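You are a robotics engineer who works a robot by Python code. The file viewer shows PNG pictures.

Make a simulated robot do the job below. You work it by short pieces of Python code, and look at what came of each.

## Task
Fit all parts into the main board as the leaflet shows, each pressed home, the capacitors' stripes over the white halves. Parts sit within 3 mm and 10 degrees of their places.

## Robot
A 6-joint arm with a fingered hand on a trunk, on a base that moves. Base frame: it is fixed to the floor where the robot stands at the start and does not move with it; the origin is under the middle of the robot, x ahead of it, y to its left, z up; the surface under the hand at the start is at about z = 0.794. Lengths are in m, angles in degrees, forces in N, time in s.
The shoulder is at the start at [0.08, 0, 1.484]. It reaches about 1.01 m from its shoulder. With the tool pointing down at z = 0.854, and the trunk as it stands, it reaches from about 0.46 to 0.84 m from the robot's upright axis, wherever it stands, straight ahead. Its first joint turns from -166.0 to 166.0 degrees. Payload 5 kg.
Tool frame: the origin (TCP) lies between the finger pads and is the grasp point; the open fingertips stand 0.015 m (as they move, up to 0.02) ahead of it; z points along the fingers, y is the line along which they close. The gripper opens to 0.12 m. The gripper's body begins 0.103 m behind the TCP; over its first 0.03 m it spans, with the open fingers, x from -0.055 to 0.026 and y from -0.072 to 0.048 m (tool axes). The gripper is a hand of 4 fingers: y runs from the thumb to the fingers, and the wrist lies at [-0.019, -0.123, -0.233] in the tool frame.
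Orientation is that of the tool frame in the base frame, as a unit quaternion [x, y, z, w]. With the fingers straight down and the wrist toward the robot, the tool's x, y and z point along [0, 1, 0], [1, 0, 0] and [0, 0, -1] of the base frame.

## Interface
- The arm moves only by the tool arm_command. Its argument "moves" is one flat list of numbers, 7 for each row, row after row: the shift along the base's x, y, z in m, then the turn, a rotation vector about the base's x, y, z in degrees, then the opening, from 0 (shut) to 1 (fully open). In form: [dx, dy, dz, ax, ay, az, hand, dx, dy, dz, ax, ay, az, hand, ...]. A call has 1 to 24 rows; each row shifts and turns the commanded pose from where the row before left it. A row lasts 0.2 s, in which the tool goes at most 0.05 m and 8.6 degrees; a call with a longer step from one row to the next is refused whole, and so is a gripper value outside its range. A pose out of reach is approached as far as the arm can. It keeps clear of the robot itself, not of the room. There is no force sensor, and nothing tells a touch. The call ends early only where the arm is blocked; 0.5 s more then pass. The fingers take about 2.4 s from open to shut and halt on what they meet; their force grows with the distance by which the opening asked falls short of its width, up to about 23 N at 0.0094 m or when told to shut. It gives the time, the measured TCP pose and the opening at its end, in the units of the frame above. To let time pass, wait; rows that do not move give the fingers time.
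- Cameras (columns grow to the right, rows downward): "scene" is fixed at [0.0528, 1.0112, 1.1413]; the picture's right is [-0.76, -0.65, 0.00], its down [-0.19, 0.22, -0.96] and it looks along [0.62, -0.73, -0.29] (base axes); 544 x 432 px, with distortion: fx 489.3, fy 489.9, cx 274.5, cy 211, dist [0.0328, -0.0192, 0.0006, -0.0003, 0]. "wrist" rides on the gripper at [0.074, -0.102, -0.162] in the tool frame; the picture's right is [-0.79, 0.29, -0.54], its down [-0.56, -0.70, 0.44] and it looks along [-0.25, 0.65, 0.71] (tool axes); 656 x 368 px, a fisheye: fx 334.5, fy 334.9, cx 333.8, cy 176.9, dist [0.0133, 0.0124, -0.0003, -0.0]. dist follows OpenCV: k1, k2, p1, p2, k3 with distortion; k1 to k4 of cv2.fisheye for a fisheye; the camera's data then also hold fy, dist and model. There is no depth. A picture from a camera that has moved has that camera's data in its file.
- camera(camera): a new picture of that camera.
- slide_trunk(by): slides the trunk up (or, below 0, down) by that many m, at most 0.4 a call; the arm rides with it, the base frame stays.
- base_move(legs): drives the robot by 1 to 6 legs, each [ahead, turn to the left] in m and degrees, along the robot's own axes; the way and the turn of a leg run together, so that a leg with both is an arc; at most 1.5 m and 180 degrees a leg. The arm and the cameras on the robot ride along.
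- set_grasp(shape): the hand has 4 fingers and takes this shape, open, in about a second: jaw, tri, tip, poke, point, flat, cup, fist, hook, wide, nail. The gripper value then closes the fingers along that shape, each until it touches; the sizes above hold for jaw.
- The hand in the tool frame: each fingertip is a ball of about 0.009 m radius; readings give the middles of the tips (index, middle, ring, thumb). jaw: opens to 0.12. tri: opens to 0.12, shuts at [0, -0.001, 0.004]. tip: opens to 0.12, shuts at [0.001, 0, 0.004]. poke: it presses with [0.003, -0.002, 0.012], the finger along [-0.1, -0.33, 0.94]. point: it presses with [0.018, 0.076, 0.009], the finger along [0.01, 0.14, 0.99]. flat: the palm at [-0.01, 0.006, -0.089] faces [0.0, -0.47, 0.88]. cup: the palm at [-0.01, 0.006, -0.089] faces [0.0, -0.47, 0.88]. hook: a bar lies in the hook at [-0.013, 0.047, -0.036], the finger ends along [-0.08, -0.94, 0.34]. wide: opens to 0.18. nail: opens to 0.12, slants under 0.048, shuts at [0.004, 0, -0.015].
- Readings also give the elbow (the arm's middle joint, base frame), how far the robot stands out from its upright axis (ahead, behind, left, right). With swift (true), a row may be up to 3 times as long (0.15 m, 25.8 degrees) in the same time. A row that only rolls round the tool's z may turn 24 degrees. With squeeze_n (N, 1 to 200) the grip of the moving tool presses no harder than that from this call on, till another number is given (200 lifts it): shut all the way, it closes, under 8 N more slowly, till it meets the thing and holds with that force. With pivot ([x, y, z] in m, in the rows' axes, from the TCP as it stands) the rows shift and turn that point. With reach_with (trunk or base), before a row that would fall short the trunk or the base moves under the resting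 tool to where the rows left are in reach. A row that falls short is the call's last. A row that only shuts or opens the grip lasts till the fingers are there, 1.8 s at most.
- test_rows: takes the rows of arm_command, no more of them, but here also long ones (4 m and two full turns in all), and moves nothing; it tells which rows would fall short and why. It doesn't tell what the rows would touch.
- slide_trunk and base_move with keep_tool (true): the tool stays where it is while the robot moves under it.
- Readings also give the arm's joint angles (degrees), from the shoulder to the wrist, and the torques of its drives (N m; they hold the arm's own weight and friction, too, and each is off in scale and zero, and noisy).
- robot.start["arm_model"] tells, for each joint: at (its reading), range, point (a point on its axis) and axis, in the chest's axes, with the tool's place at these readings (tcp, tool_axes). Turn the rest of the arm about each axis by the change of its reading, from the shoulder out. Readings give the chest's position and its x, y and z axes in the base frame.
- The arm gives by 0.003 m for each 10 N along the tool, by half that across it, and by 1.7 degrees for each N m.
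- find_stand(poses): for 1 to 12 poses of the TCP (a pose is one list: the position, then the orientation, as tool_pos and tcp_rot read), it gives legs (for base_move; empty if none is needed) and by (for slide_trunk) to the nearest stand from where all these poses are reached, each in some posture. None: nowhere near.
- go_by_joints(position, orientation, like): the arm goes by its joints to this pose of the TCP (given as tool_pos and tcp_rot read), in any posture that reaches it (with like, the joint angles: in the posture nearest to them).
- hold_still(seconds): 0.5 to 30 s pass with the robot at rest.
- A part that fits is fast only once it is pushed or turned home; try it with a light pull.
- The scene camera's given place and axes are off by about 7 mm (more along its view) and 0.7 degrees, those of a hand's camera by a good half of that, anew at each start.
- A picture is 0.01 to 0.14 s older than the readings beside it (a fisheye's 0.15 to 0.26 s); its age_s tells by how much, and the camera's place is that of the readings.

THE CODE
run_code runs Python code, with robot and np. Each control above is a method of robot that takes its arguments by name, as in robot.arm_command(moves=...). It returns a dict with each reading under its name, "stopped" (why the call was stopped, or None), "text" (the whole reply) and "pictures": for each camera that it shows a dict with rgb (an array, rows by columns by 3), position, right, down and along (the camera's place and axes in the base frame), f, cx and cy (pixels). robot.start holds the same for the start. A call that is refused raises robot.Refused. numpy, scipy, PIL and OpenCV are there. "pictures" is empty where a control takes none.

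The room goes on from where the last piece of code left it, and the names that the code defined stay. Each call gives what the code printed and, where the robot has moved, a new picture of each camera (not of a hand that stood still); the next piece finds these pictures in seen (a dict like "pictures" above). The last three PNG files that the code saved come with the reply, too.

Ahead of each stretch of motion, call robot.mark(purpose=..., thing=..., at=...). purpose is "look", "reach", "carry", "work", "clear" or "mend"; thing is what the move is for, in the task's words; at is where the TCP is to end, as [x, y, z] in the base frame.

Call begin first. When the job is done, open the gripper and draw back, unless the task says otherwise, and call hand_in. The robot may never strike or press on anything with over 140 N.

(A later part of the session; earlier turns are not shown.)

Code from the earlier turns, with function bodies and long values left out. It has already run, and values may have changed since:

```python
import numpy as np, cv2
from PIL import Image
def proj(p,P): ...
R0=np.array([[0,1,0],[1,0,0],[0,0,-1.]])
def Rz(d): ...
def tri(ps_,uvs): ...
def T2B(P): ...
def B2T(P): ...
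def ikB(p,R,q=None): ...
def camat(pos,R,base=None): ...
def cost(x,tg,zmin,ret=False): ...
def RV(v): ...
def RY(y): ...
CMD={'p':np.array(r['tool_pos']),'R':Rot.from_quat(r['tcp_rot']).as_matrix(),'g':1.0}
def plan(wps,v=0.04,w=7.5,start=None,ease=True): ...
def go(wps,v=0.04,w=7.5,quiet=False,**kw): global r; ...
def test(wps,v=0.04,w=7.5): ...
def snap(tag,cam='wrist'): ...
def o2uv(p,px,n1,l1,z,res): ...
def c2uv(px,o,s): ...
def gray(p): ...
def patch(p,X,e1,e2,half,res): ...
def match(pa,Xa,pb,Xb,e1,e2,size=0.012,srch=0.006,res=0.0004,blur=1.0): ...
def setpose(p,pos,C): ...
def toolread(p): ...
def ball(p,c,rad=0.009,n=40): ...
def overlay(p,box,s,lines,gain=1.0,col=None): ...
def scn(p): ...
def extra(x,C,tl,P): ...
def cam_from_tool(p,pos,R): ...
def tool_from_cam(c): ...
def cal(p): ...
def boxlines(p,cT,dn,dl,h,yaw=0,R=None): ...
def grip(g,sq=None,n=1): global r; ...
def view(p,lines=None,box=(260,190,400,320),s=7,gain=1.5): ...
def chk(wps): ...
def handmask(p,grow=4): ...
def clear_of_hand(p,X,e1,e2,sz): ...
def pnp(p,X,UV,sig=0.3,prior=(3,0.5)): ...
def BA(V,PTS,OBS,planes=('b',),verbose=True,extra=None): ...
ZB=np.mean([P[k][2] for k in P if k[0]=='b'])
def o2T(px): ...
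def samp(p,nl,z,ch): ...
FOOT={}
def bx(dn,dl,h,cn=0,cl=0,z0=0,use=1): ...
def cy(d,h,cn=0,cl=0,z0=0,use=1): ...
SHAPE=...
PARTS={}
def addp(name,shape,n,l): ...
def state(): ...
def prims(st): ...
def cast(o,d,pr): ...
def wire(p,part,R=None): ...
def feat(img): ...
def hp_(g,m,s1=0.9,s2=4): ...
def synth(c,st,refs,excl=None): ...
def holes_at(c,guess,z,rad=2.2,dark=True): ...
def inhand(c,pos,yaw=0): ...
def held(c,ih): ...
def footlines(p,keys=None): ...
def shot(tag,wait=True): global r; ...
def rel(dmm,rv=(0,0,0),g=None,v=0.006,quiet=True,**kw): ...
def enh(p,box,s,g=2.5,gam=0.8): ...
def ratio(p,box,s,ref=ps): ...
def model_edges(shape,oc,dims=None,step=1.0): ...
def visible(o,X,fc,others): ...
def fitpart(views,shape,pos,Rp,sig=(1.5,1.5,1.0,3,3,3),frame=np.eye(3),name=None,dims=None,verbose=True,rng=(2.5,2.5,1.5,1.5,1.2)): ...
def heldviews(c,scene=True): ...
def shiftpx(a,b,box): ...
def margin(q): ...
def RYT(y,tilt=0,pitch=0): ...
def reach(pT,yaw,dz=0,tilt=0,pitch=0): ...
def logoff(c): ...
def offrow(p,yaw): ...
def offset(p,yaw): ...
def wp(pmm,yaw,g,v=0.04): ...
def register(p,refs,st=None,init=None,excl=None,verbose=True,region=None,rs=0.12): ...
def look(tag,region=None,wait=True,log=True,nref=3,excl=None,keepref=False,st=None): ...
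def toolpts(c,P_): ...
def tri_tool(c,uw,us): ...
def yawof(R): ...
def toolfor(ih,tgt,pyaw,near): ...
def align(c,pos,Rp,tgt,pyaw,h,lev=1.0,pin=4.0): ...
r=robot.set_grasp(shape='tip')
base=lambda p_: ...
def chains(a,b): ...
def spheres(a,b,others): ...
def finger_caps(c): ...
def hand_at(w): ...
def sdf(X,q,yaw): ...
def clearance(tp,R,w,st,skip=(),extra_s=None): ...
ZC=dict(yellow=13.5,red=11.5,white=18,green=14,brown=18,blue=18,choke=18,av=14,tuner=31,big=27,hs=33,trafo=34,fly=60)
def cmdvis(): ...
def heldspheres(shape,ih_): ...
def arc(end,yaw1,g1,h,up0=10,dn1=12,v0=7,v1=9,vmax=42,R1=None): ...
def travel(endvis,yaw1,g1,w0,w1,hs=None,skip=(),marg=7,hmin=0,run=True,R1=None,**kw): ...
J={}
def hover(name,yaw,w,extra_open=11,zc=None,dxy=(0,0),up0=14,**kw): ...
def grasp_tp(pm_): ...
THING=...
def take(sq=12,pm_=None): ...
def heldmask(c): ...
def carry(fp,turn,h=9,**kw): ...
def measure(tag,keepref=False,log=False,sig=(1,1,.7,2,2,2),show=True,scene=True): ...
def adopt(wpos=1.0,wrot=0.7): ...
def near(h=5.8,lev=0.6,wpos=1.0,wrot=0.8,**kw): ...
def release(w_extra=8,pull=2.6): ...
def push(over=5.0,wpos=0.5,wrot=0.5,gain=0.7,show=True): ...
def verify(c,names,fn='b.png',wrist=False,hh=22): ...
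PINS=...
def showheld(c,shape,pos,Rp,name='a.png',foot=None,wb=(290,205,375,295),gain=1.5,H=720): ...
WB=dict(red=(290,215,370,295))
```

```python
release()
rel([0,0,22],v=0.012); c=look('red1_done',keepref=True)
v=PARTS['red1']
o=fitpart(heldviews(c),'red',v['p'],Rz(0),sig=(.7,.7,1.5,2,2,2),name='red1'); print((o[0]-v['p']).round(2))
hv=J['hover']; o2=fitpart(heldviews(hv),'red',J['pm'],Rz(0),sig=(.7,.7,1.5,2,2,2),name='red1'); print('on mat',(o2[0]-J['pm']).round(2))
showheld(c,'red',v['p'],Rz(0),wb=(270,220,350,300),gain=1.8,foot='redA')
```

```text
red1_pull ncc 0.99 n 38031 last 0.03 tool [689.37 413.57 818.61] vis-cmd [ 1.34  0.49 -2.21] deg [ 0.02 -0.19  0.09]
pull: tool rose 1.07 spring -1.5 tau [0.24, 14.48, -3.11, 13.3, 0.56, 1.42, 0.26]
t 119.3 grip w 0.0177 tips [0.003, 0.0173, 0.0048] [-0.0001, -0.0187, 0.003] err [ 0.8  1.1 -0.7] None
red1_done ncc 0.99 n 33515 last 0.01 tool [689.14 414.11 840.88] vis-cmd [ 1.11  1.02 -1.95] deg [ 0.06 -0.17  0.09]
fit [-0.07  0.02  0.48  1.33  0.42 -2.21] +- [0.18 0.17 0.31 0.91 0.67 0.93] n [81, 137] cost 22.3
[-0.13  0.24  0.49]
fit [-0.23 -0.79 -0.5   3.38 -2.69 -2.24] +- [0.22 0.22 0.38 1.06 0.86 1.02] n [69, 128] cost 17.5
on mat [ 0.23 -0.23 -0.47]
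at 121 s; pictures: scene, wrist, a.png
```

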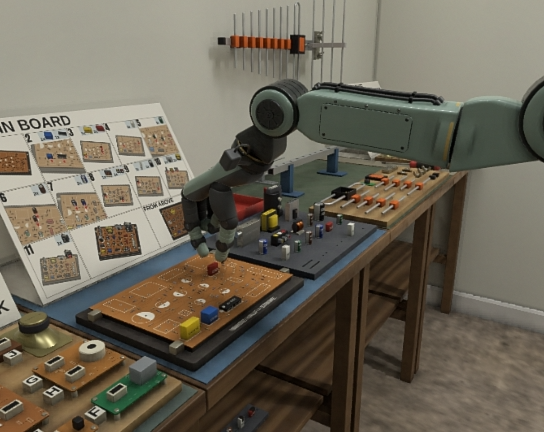

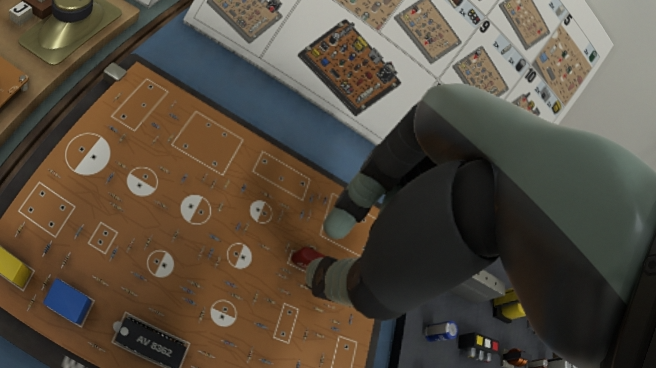

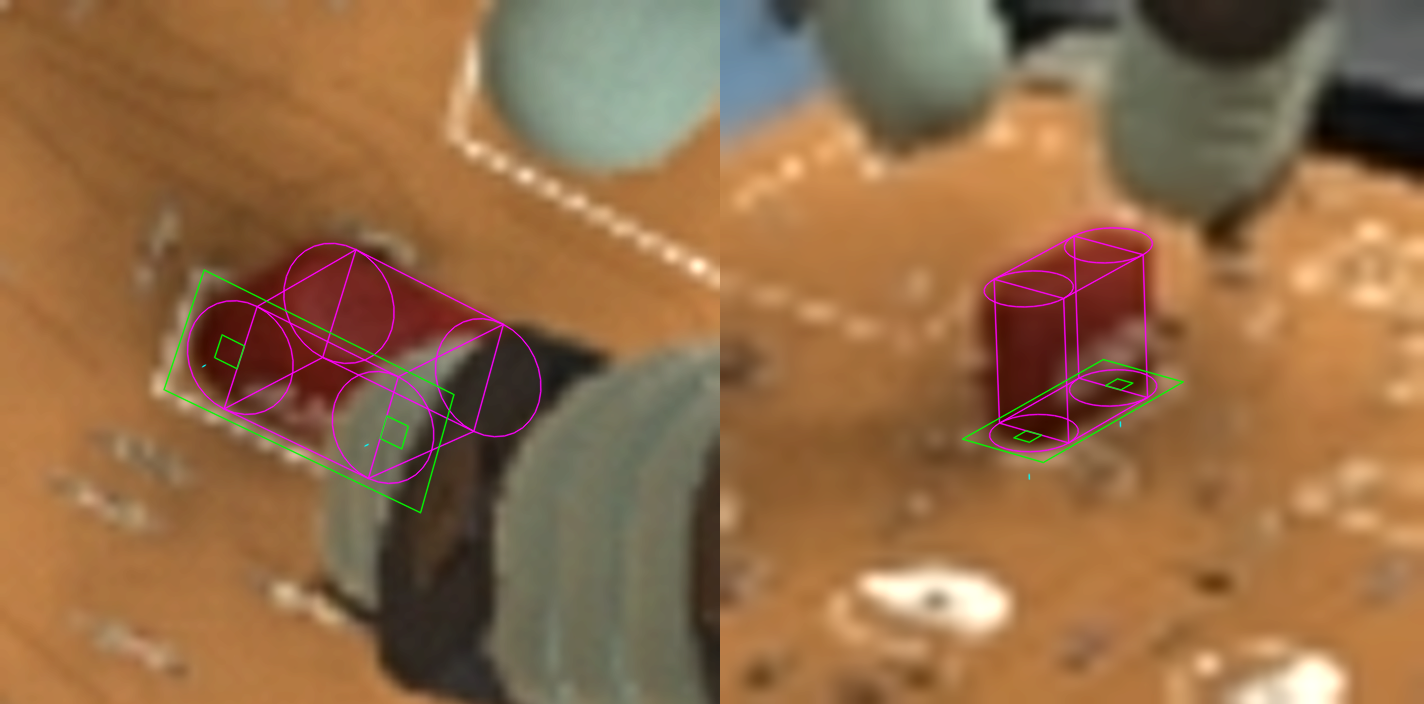

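```python
def toppress(nm,c,over=5.5,g=0.06,dxy=(0,0),top=None):
    v=PARTS[nm]; top=max(q[4] for q in SHAPE[v['shape']]) if top is None else top; w=g*120
    tp=v['p']+[*dxy,top+9]-c['tR']@[1.3,w/2+8.3,5.0]; d=tp-c['tp']; p0_=B2T(CMD['p'])
    robot.mark(purpose='work',thing=THING[v['shape']],at=[float(x) for x in T2B(tp/1000)])
    go([(p0_+np.r_[d[:2],min(0,d[2]+4)]/1000,CMD['R'],g,0.004),(p0_+(d-[0,0,over])/1000,CMD['R'],g,0.003)],quiet=True)
    c2=look(nm+'_top',log=False); print('top at',(c2['tp']+c2['tR']@(np.array(c2['tips'][0])*1000)-[0,0,9]-v['p']).round(1),'tau',r['joint torques']); return c2
cA=c; c=toppress('red1',cA)
u=proj(scn(c['scene']),T2B((v['p']+[0,0,7])/1000))[0].round().astype(int); bxx=(u[0]-6,u[1]-3,u[0]+6,u[1]+6)
print(shiftpx(cA['scene'],c['scene'],bxx).round(2))
Image.fromarray(np.hstack([enh(q['scene'],(u[0]-15,u[1]-18,u[0]+15,u[1]+12),22,1.8) for q in(cA,c)])).save('a.png')
```

```text
red1_top ncc 0.99 n 34420 last 0.02 tool [676.71 414.82 832.59] vis-cmd [1.35 0.45 2.67] deg [ 0.18 -0.53  0.12]
top at [-2.5  1.8 15.9] tau [1.63, 10.6, -2.82, 8.97, -0.05, 1.21, 0.03]
[-0.   -0.02]
at 123 s; pictures: scene, wrist, a.png
```

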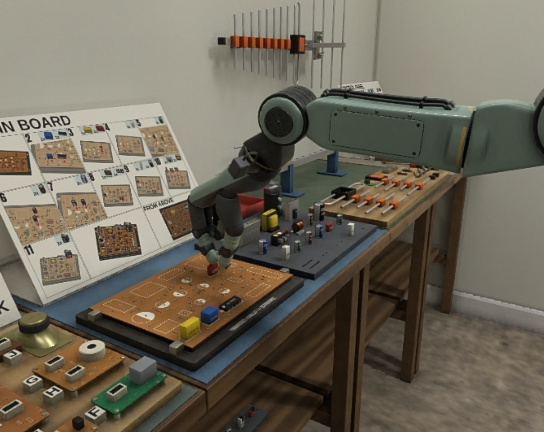

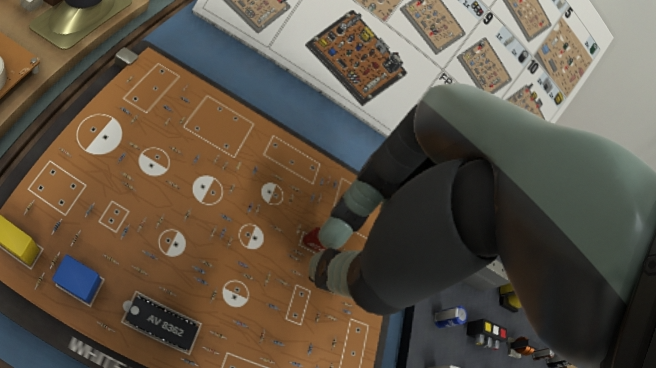

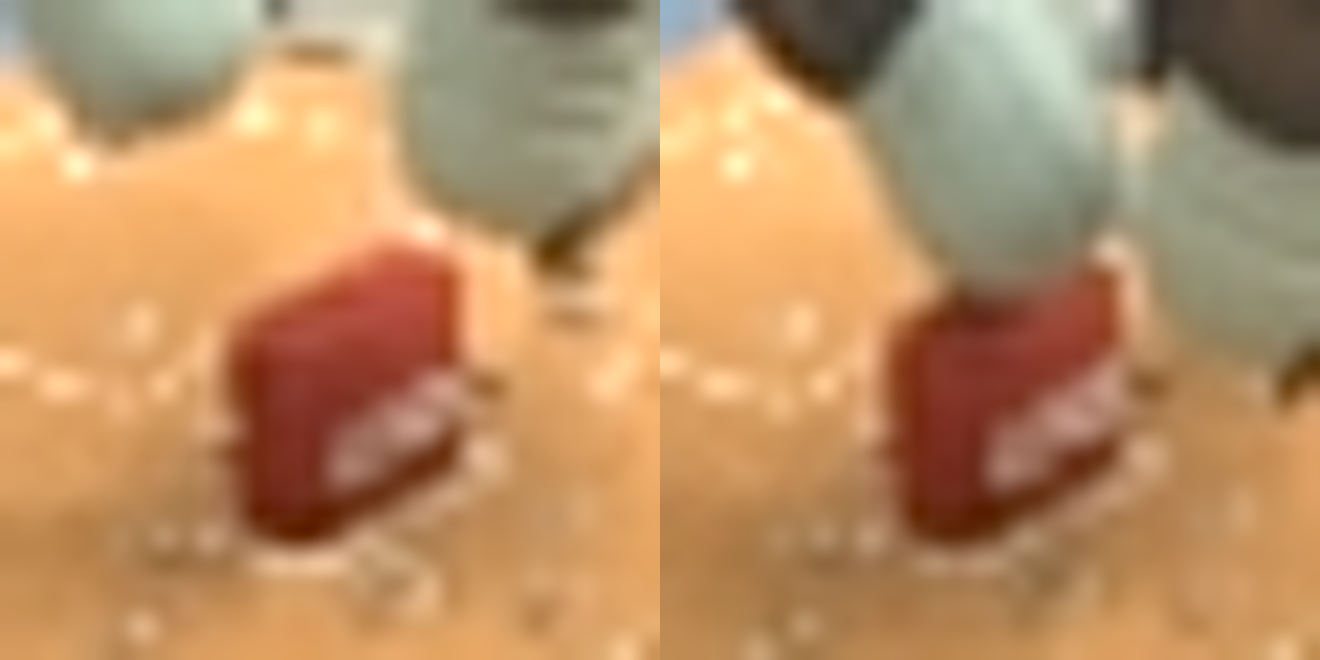

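```python
def grasp_tp(pm_): return pm_+[*J['dxy'],J['zc']+4.5]-Rz(J['yaw'])@R0@[1.2,-0.8,0]-[0.6,0,0]
ZC['red']=12.5
c=hover('red2',-4,9,up0=14)
take(12); c=carry('redB',90)
```

```text
h 847 rows 14 ends [-4.7, 10.0]
ik ok True lo [ -6.   1.   0.  82.  -8. -64. -39.] hi [ 39.  10.   0.  95.  22. -58.  14.]
t 126.5 T [0.63  0.094 0.827] err mm [ 0.3 -1.  -1.5] deg [ 0.16 -0.02  0.42] w 0.0175 tau [1.63, 15.03, -3.18, 12.59, 0.96, 1.18, 0.15]
red2_hover ncc 0.95 n 38826 last 0.01 tool [631.26  93.67 826.48] vis-cmd [ 1.53 -1.34 -1.98] deg [ 0.26 -0.14  0.25]
fit [-0.07 -0.5  -0.02  0.01 -0.03 -0.07] +- [0.17 0.21 0.24 0.2  0.2  0.48] n [72, 144] cost 14.5
part [629.94  96.08 793.48] map [630.    96.57 793.5 ]
corr [ -1.2   1.4 -16. ]
t 130.0 grip w 0.0052 tips [0.0031, 0.0099, 0.005] [0.0003, -0.0132, 0.0033] err [1.  0.9 0.5] None
red2_grip ncc 0.99 n 40568 last 0.03 tool [629.78  96.16 811.25] vis-cmd [ 1.22 -0.25 -1.22] deg [ 0.22 -0.22  0.23]
fit [-0.66  0.35  0.03  0.59 -0.45  0.18] +- [0.23 0.22 0.27 1.02 1.21 1.16] n [43, 62] cost 8.5
in hand [ 0.51 -0.5  17.73]
h 854 rows 16 ends [11.2, 29.4]
ik ok True lo [  9.   9.   0.  69.  22. -92. -94.] hi [ 39.  19.   0.  87.  37. -59. -38.]
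t 133.9 T [0.6405 0.4147 0.8302] err mm [-2.   0.4 -0.7] deg [0.15 0.33 0.33] w 0.0045 tau [0.25, 17.06, -2.87, 11.05, 1.61, -0.03, 0.17]
red2_over ncc 0.95 n 12897 last 0.03 tool [643.31 416.54 829.19] vis-cmd [ 0.77  2.21 -1.69] deg [0.1  0.22 0.06]
fit [ 0.43 -0.04 -0.66 -0.53  1.48 -1.44] +- [0.14 0.21 0.29 1.33 0.85 1.23] n [51, 43] cost 9.6
pred [-1.6   0.36  8.08] fit [-2.26  0.45  8.75] rot [1.  2.  1.5] tips [0.0031, 0.0099, 0.005] [0.0003, -0.0132, 0.0033] tau [1.07, 17.79, -2.8, 11.0, 1.61, 0.1, 0.23]
at 134 s; pictures: scene, wrist, a.png
```

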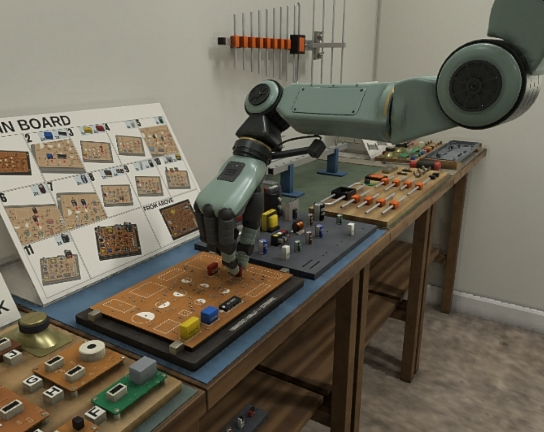

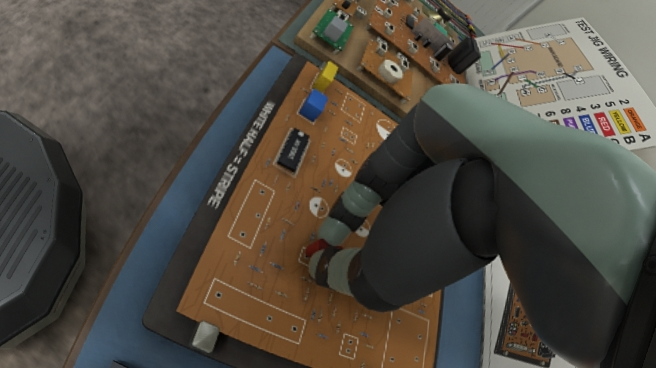

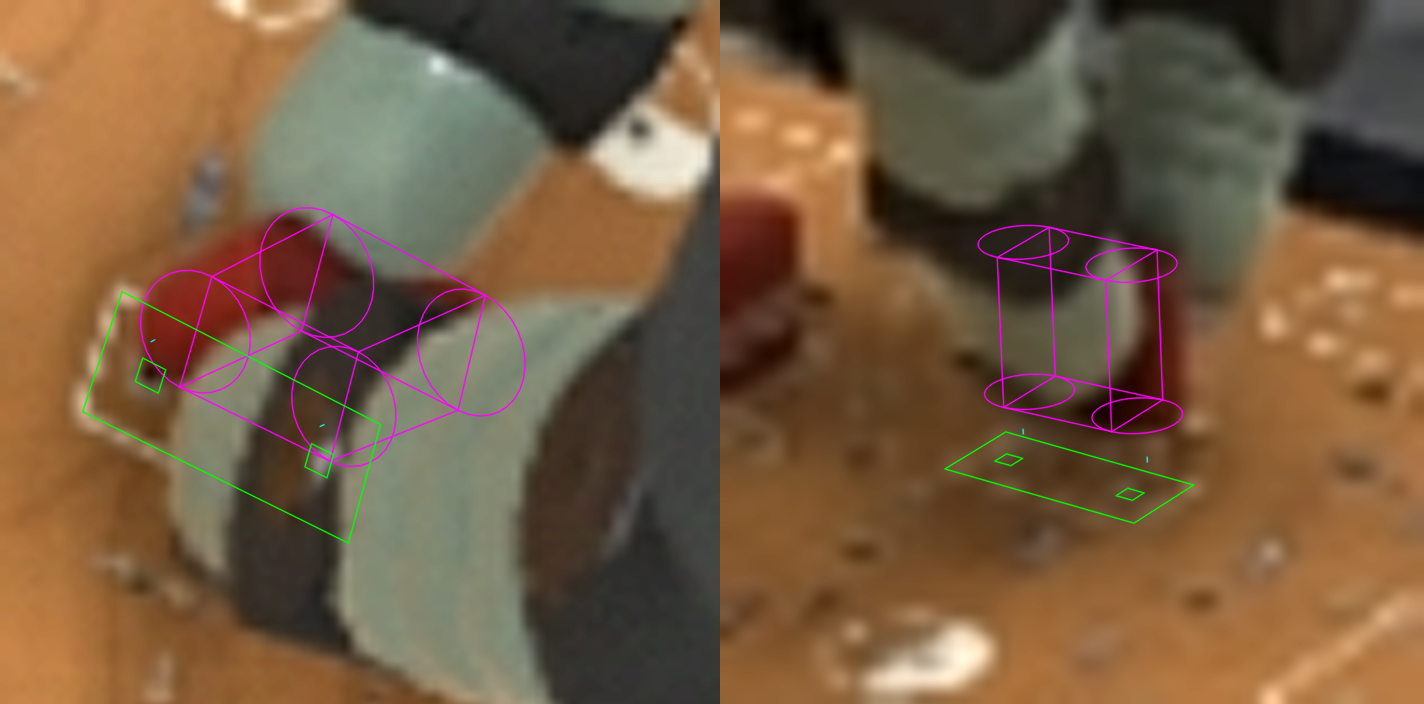

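```python
def near(h=6.2,lev=0.4,wpos=0.7,wrot=0.7,gain=0.85,**kw):
    P_,R_=adopt(wpos,wrot); pc,Rc,d,rv=align(J['c'],P_,R_,J['tgt'],J['turn'],h,lev=lev,pin=4.5); print('align',d.round(2),rv.round(1))
    pc=pc-np.r_[d[:2],0]*(1-gain)/1000
    go([(pc,Rc,0,0.002)],w=3,quiet=True); return measure('near',sig=(.6,.6,.5,1.5,1.5,1.5),**kw)
def fitin(over=6,lim=1.5,**kw):
    near(show=False,**kw); e=(J['fit'][0]+J['pred'][0])/2-J['tgt']
    if np.hypot(*e[:2])>lim: 
        showheld(J['c'],J['shape'],*J['fit'][:2],foot=J['fp'],wb=WB.get(J['shape'],(285,205,375,305)),gain=1.8); print('NOT ALIGNED'); return False
    push(over=over,gain=0.75); ok=J['pred'][0][2]-J['tgt'][2]<0.2 and J['fit'][0][2]-J['tgt'][2]<0.8
    print('SEATED' if ok else 'NOT SEATED'); return ok
if fitin():
    release(); c=hover('white1',-4,10,extra_open=10); verify(c,['red1','red2'])
    showheld(c,'white',J['pm'],np.eye(3),name='c.png',wb=(270,205,375,315),gain=1.8)
```

```text
align [ 1.95 -0.38 -2.34] [-0.3 -0.6 -1.1]
red2_near ncc 0.98 n 13769 last 0.02 tool [645.59 416.8  827.18] vis-cmd [ 1.39  2.79 -1.36] deg [-0.11  0.21  0.32]
fit [-0.1  -0.12 -0.37 -0.28 -0.12 -0.13] +- [0.14 0.19 0.26 1.1  0.81 1.08] n [50, 47] cost 8.2
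pred [0.41 0.54 6.53] fit [0.52 0.45 6.9 ] rot [0.5 0.8 0.4] tips [0.003, 0.0107, 0.0053] [-0.0002, -0.0121, 0.0028] tau [0.53, 18.02, -2.89, 10.42, 1.47, 0.1, 0.18]
last corr [-0.39 -0.53 -0.7 ] [-0.  -0.  -0.3]
red2_home ncc 0.98 n 13936 last 0.02 tool [645.71 416.82 819.78] vis-cmd [1.81 3.2  3.95] deg [ 0.2  -0.29  0.22]
fit [ 0.97 -0.73 -0.87  1.67  0.51 -2.55] +- [0.17 0.21 0.33 1.16 1.04 1.05] n [48, 45] cost 12.0
pred [ 0.73  0.61 -0.7 ] fit [-0.42 -0.31  0.17] rot [-1.   1.1  2.4] tips [0.003, 0.0107, 0.0053] [-0.0002, -0.0121, 0.0028] tau [0.24, 13.96, -3.28, 7.67, 0.31, 0.76, -0.01]
spring 5.3 mm
SEATED
red2_pull ncc 0.98 n 13768 last 0.00 tool [645.35 416.93 821.16] vis-cmd [ 1.44  3.32 -2.59] deg [ 0.22 -0.14  0.17]
pull: tool rose 1.37 spring -1.2 tau [2.53, 19.21, -2.88, 12.16, 1.58, -0.1, 0.18]
t 140.7 grip w 0.0203 tips [0.0008, 0.0182, 0.0043] [-0.0001, -0.0194, 0.0033] err [-1.   0.9 -0. ] None
h 852 rows 14 ends [3.5, 9.6]
ik ok True lo [  9.  -2.   0.  70.   7. -90. -94.] hi [ 16.  18.   0.  99.  37. -59. -11.]
t 143.9 T [0.6302 0.2783 0.8368] err mm [ 0.5  0.9 -0.1] deg [ 0.39 -0.13  0.26] w 0.0199 tau [0.23, 10.82, -2.64, 12.48, 0.42, 1.53, 0.16]
white1_hover ncc 0.96 n 35573 last 0.02 tool [629.46 277.66 836.16] vis-cmd [-0.17  0.23 -0.71] deg [0.42 0.03 0.24]
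fit [-0.1  -0.37  0.12 -0.01 -0.05  0.08] +- [0.14 0.13 0.23 0.19 0.18 0.46] n [92, 124] cost 12.7
part [630.11 278.53 793.62] map [630.2 278.9 793.5]
seat red1 [0.08 0.01 0.65] [-0.2 -0.1  0.1] 0.27
seat red2 [0.03 0.   0.89] [ 0.1 -0.2 -0.1] 0.3
at 144 s; pictures: scene, wrist, a.png, b.png, c.png
```

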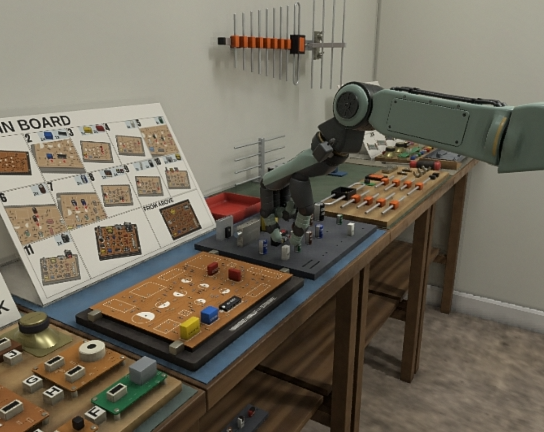

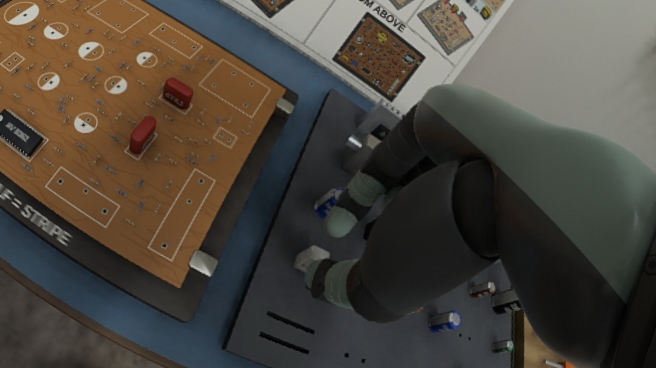

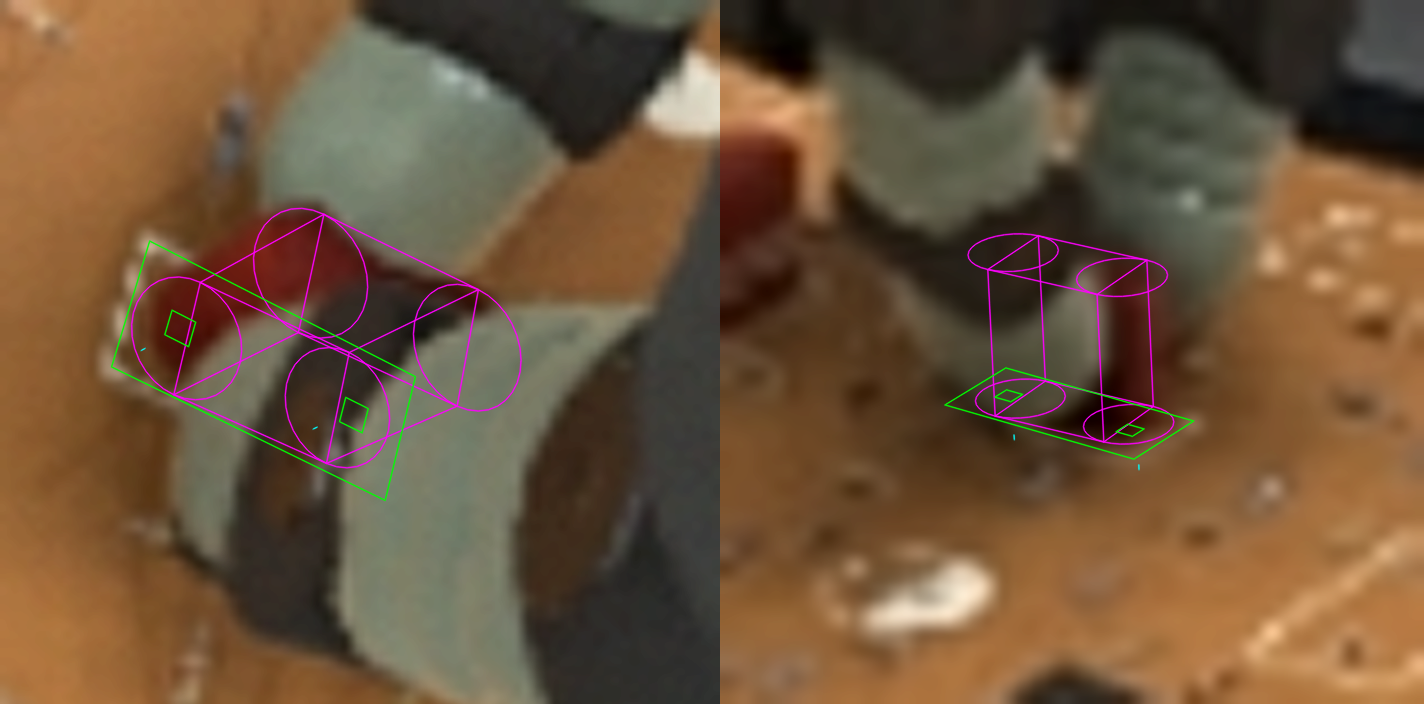

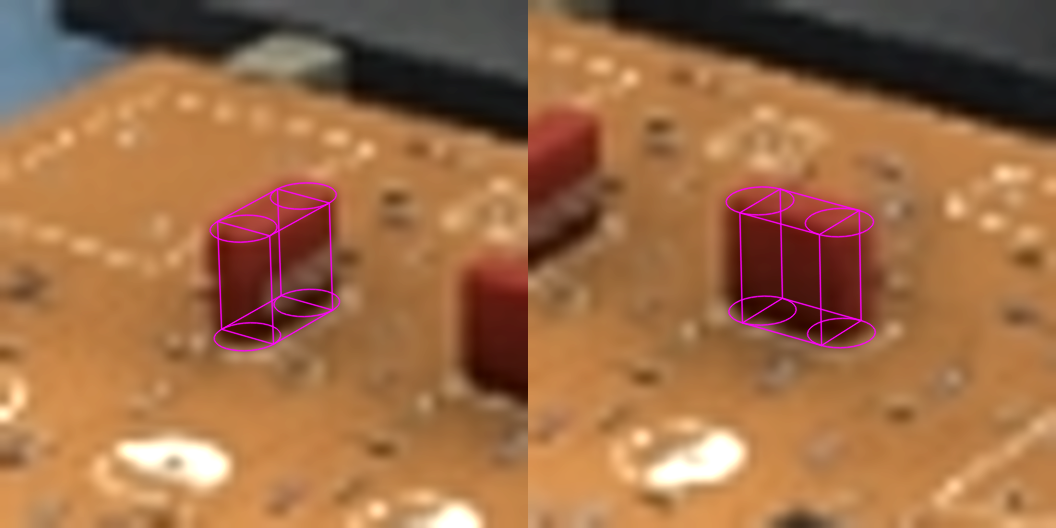

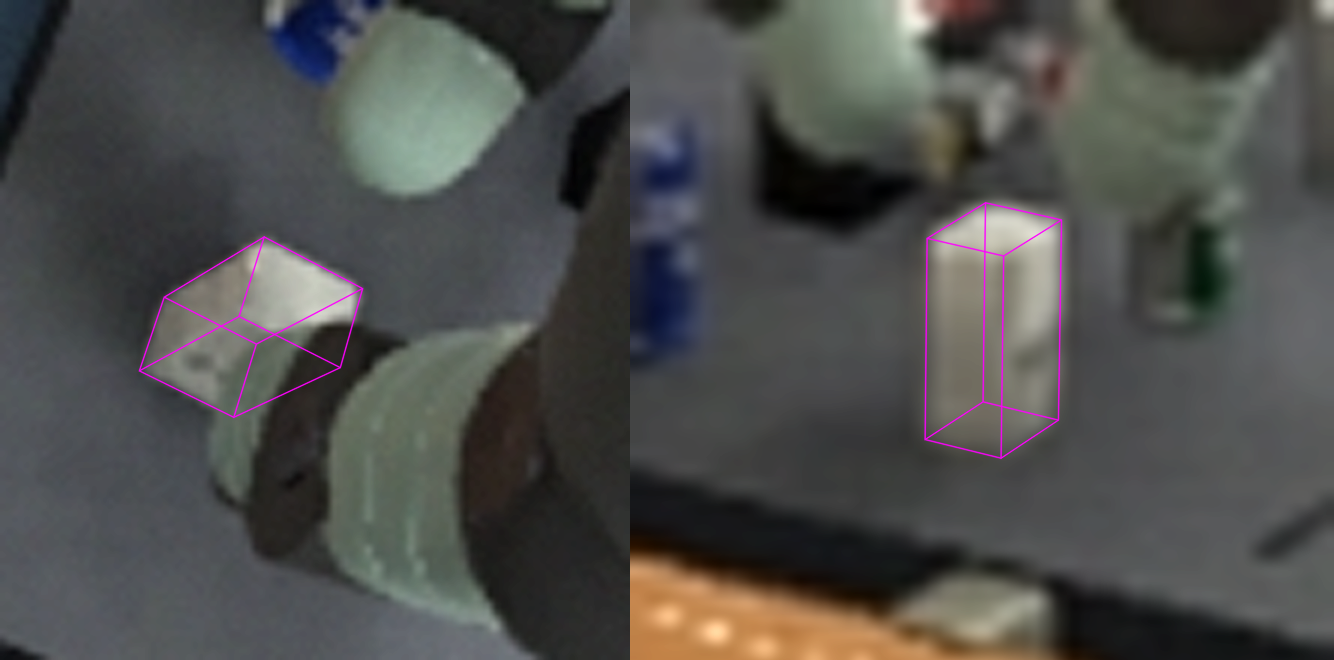

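```python
J['zc']=17; ZC['white']=17; WB['white']=(285,210,370,295)
take(12); c=carry('whiteA',0)
```

```text
corr [  0.8  -0.2 -21.2]
t 146.7 grip w 0.0057 tips [0.0019, 0.0093, 0.0052] [0.0, -0.0142, 0.0025] err [-0.3  0.9 -1.3] None
white1_grip ncc 0.99 n 38115 last 0.01 tool [630.63 278.3  814.64] vis-cmd [ 0.19  1.07 -1.07] deg [ 0.42 -0.01  0.27]
fit [-1.44  0.14  0.06 -0.15 -0.13  1.33] +- [0.2  0.16 0.25 0.53 0.93 1.35] n [45, 78] cost 8.2
in hand [ 0.24 -1.9  21.08]
h 850 rows 9 ends [7.8, 28.2]
ik ok True lo [  1.  -2.   0.  90.  -4. -60. -13.] hi [ 16.   4.   0.  98.   8. -56.   7.]
t 149.0 T [0.6849 0.3694 0.8343] err mm [-0.4  0.5 -0.5] deg [0.09 0.07 0.34] w 0.0053 tau [0.9, 13.13, -2.87, 12.92, 0.25, 1.55, 0.19]
white1_over ncc 0.97 n 38343 last 0.02 tool [685.81 369.91 833.3 ] vis-cmd [ 0.49  1.02 -1.54] deg [ 0.16 -0.05  0.22]
fit [ 0.38  0.45 -0.49  3.34 -0.36 -2.12] +- [0.22 0.33 0.42 1.23 0.6  1.5 ] n [43, 62] cost 10.2
pred [-0.3   0.77  8.84] fit [-0.67  1.07  9.36] rot [-0.5  3.2  2.4] tips [0.003, 0.01, 0.0046] [0.0002, -0.0125, 0.0029] tau [0.95, 13.11, -3.28, 12.6, 0.14, 1.52, 0.17]
at 149 s; pictures: scene, wrist, a.png
```

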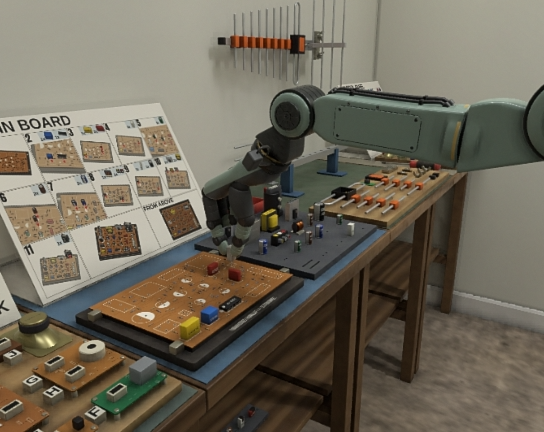

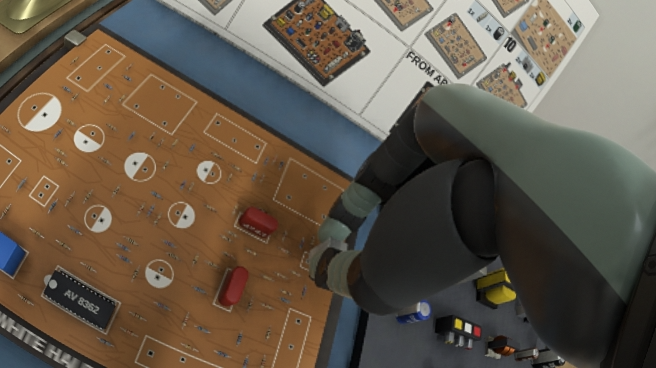

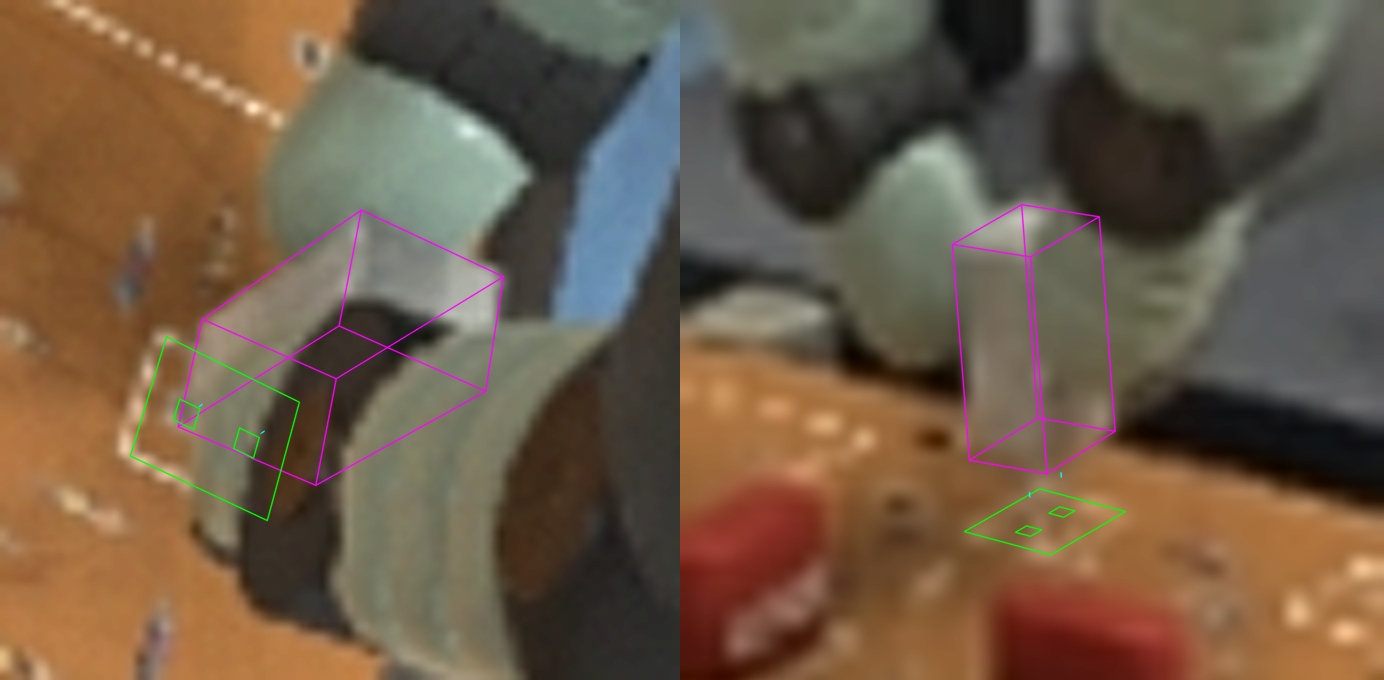

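```python
ok=fitin()
print(ok)
if ok:
    release()
    c=hover('white2',-4,10)
    verify(c,['white1'])
```

```text
align [ 0.32 -1.09 -2.98] [ 0.2 -0.9 -1.7]
white1_near ncc 0.99 n 38848 last 0.02 tool [686.36 368.49 830.62] vis-cmd [ 0.77  0.53 -1.24] deg [ 0.07 -0.21  0.02]
fit [ 0.39  0.32 -0.08  0.92 -0.41 -0.37] +- [0.18 0.27 0.36 1.05 0.54 1.27] n [38, 57] cost 5.3
pred [ 0.39 -0.34  6.49] fit [ 0.51 -0.07  6.59] rot [-0.6  2.1  0.2] tips [0.003, 0.01, 0.0046] [0.0002, -0.0125, 0.0029] tau [0.88, 12.07, -2.44, 12.45, 0.21, 1.33, 0.11]
last corr [-0.32  0.24 -0.7 ] [ 0. -0.  0.]
white1_home ncc 0.99 n 40184 last 0.02 tool [686.31 368.83 823.42] vis-cmd [0.95 0.68 4.1 ] deg [ 0.1  -0.44  0.03]
fit [-0.13  0.12 -1.12 -0.55 -0.47 -0.27] +- [0.25 0.38 0.54 1.27 0.64 1.6 ] n [42, 55] cost 5.4
pred [ 0.47  0.14 -0.67] fit [ 0.68 -0.15  0.46] rot [-1.   0.9  0.3] tips [0.003, 0.01, 0.0046] [0.0002, -0.0125, 0.0029] tau [0.9, 9.27, -2.84, 7.53, 0.03, 0.55, 0.01]
spring 5.3 mm
SEATED
True
white1_pull ncc 0.99 n 39919 last 0.02 tool [686.08 368.62 824.77] vis-cmd [ 0.72  0.47 -2.5 ] deg [ 0.04 -0.11  0.04]
pull: tool rose 1.35 spring -1.3 tau [0.24, 15.43, -3.34, 14.36, 0.22, 2.0, 0.22]
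t 155.5 grip w 0.0173 tips [0.0022, 0.0175, 0.0054] [0.0001, -0.0189, 0.0028] err [1.1 0.2 0.1] None
h 852 rows 13 ends [1.6, 10.0]
ik ok True lo [  0.  -0.   0.  89.  -6. -67. -42.] hi [ 43.   4.   0.  98.  24. -55.   9.]
t 158.5 T [0.5781 0.0976 0.8368] err mm [-1.5  0.2 -0.1] deg [ 0.16 -0.02  0.34] w 0.0185 tau [0.61, 12.6, -2.55, 11.88, 1.02, 1.2, 0.2]
white2_hover ncc 0.97 n 28241 last 0.04 tool [578.01  97.89 835.52] vis-cmd [-1.63  0.49 -1.33] deg [ 0.26 -0.02  0.17]
fit [-0.05 -0.25 -0.08 -0.06 -0.09  0.05] +- [0.15 0.13 0.24 0.19 0.19 0.47] n [91, 128] cost 14.2
part [579.88  98.33 793.42] map [579.91  98.6  793.5 ]
seat white1 [0.15 0.02 0.76] [-0.4  0.2 -0.3] 0.28
at 159 s; pictures: scene, wrist, a.png, b.png
```

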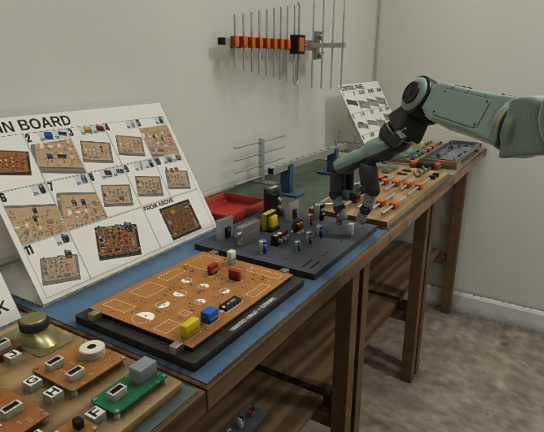

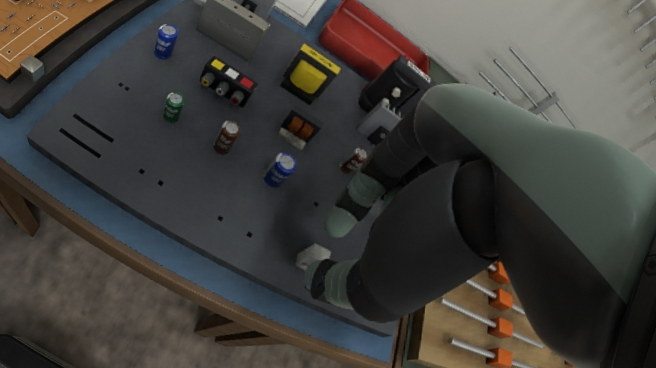

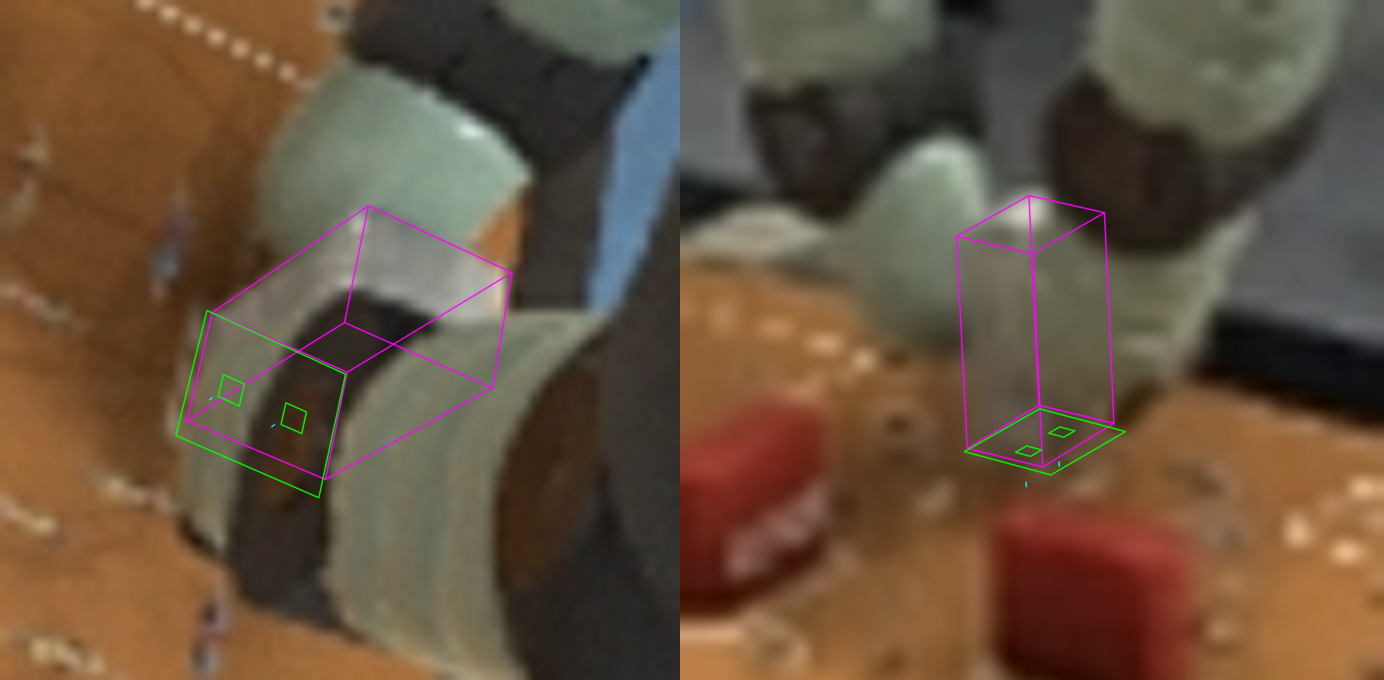

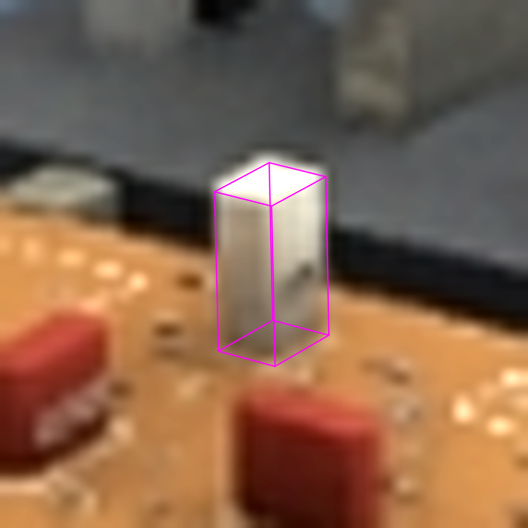

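```python
take(12)
carry('whiteB',90)
```

```text
corr [  2.   -0.7 -20.5]
t 161.3 grip w 0.0063 tips [0.0014, 0.0096, 0.0051] [-0.0007, -0.0128, 0.0025] err [-0.2  1.1 -0.8] None
white2_grip ncc 0.99 n 29256 last 0.03 tool [580.83  97.17 813.33] vis-cmd [-0.81  0.44 -3.01] deg [ 0.29 -0.02  0.17]
fit [-0.55 -0.28  0.21  1.79  0.61  2.18] +- [0.2  0.14 0.27 0.41 0.82 1.3 ] n [57, 76] cost 10.3
in hand [ 1.26 -1.75 19.62]
h 852 rows 17 ends [34.2, 26.0]
ik ok True lo [ -5.   2.   0.  72.  24. -84. -80.] hi [ 43.  18.   0.  96.  36. -62. -42.]
t 165.7 T [0.6423 0.5385 0.8314] err mm [ 2.3  0.2 -1.5] deg [-0.21  0.14  0.44] w 0.0052 tau [1.35, 18.43, -2.44, 11.21, 1.55, 0.26, 0.11]
white2_over ncc 0.92 n 10630 last 0.05 tool [644.32 541.06 831.2 ] vis-cmd [ 4.41  2.76 -1.68] deg [-0.05  0.12  0.39]
fit [-0.34  0.04 -0.2  -0.21 -0.72 -1.52] +- [0.14 0.23 0.31 1.16 0.48 1.39] n [44, 58] cost 5.0
pred [2.48 0.54 8.2 ] fit [3.02 0.57 8.4 ] rot [-0.5  0.9  1.9] tips [0.0014, 0.0096, 0.0051] [-0.0007, -0.0128, 0.0025] tau [0.73, 17.22, -3.02, 11.66, 1.47, 0.31, 0.16]
at 166 s; pictures: scene, wrist, a.png
```

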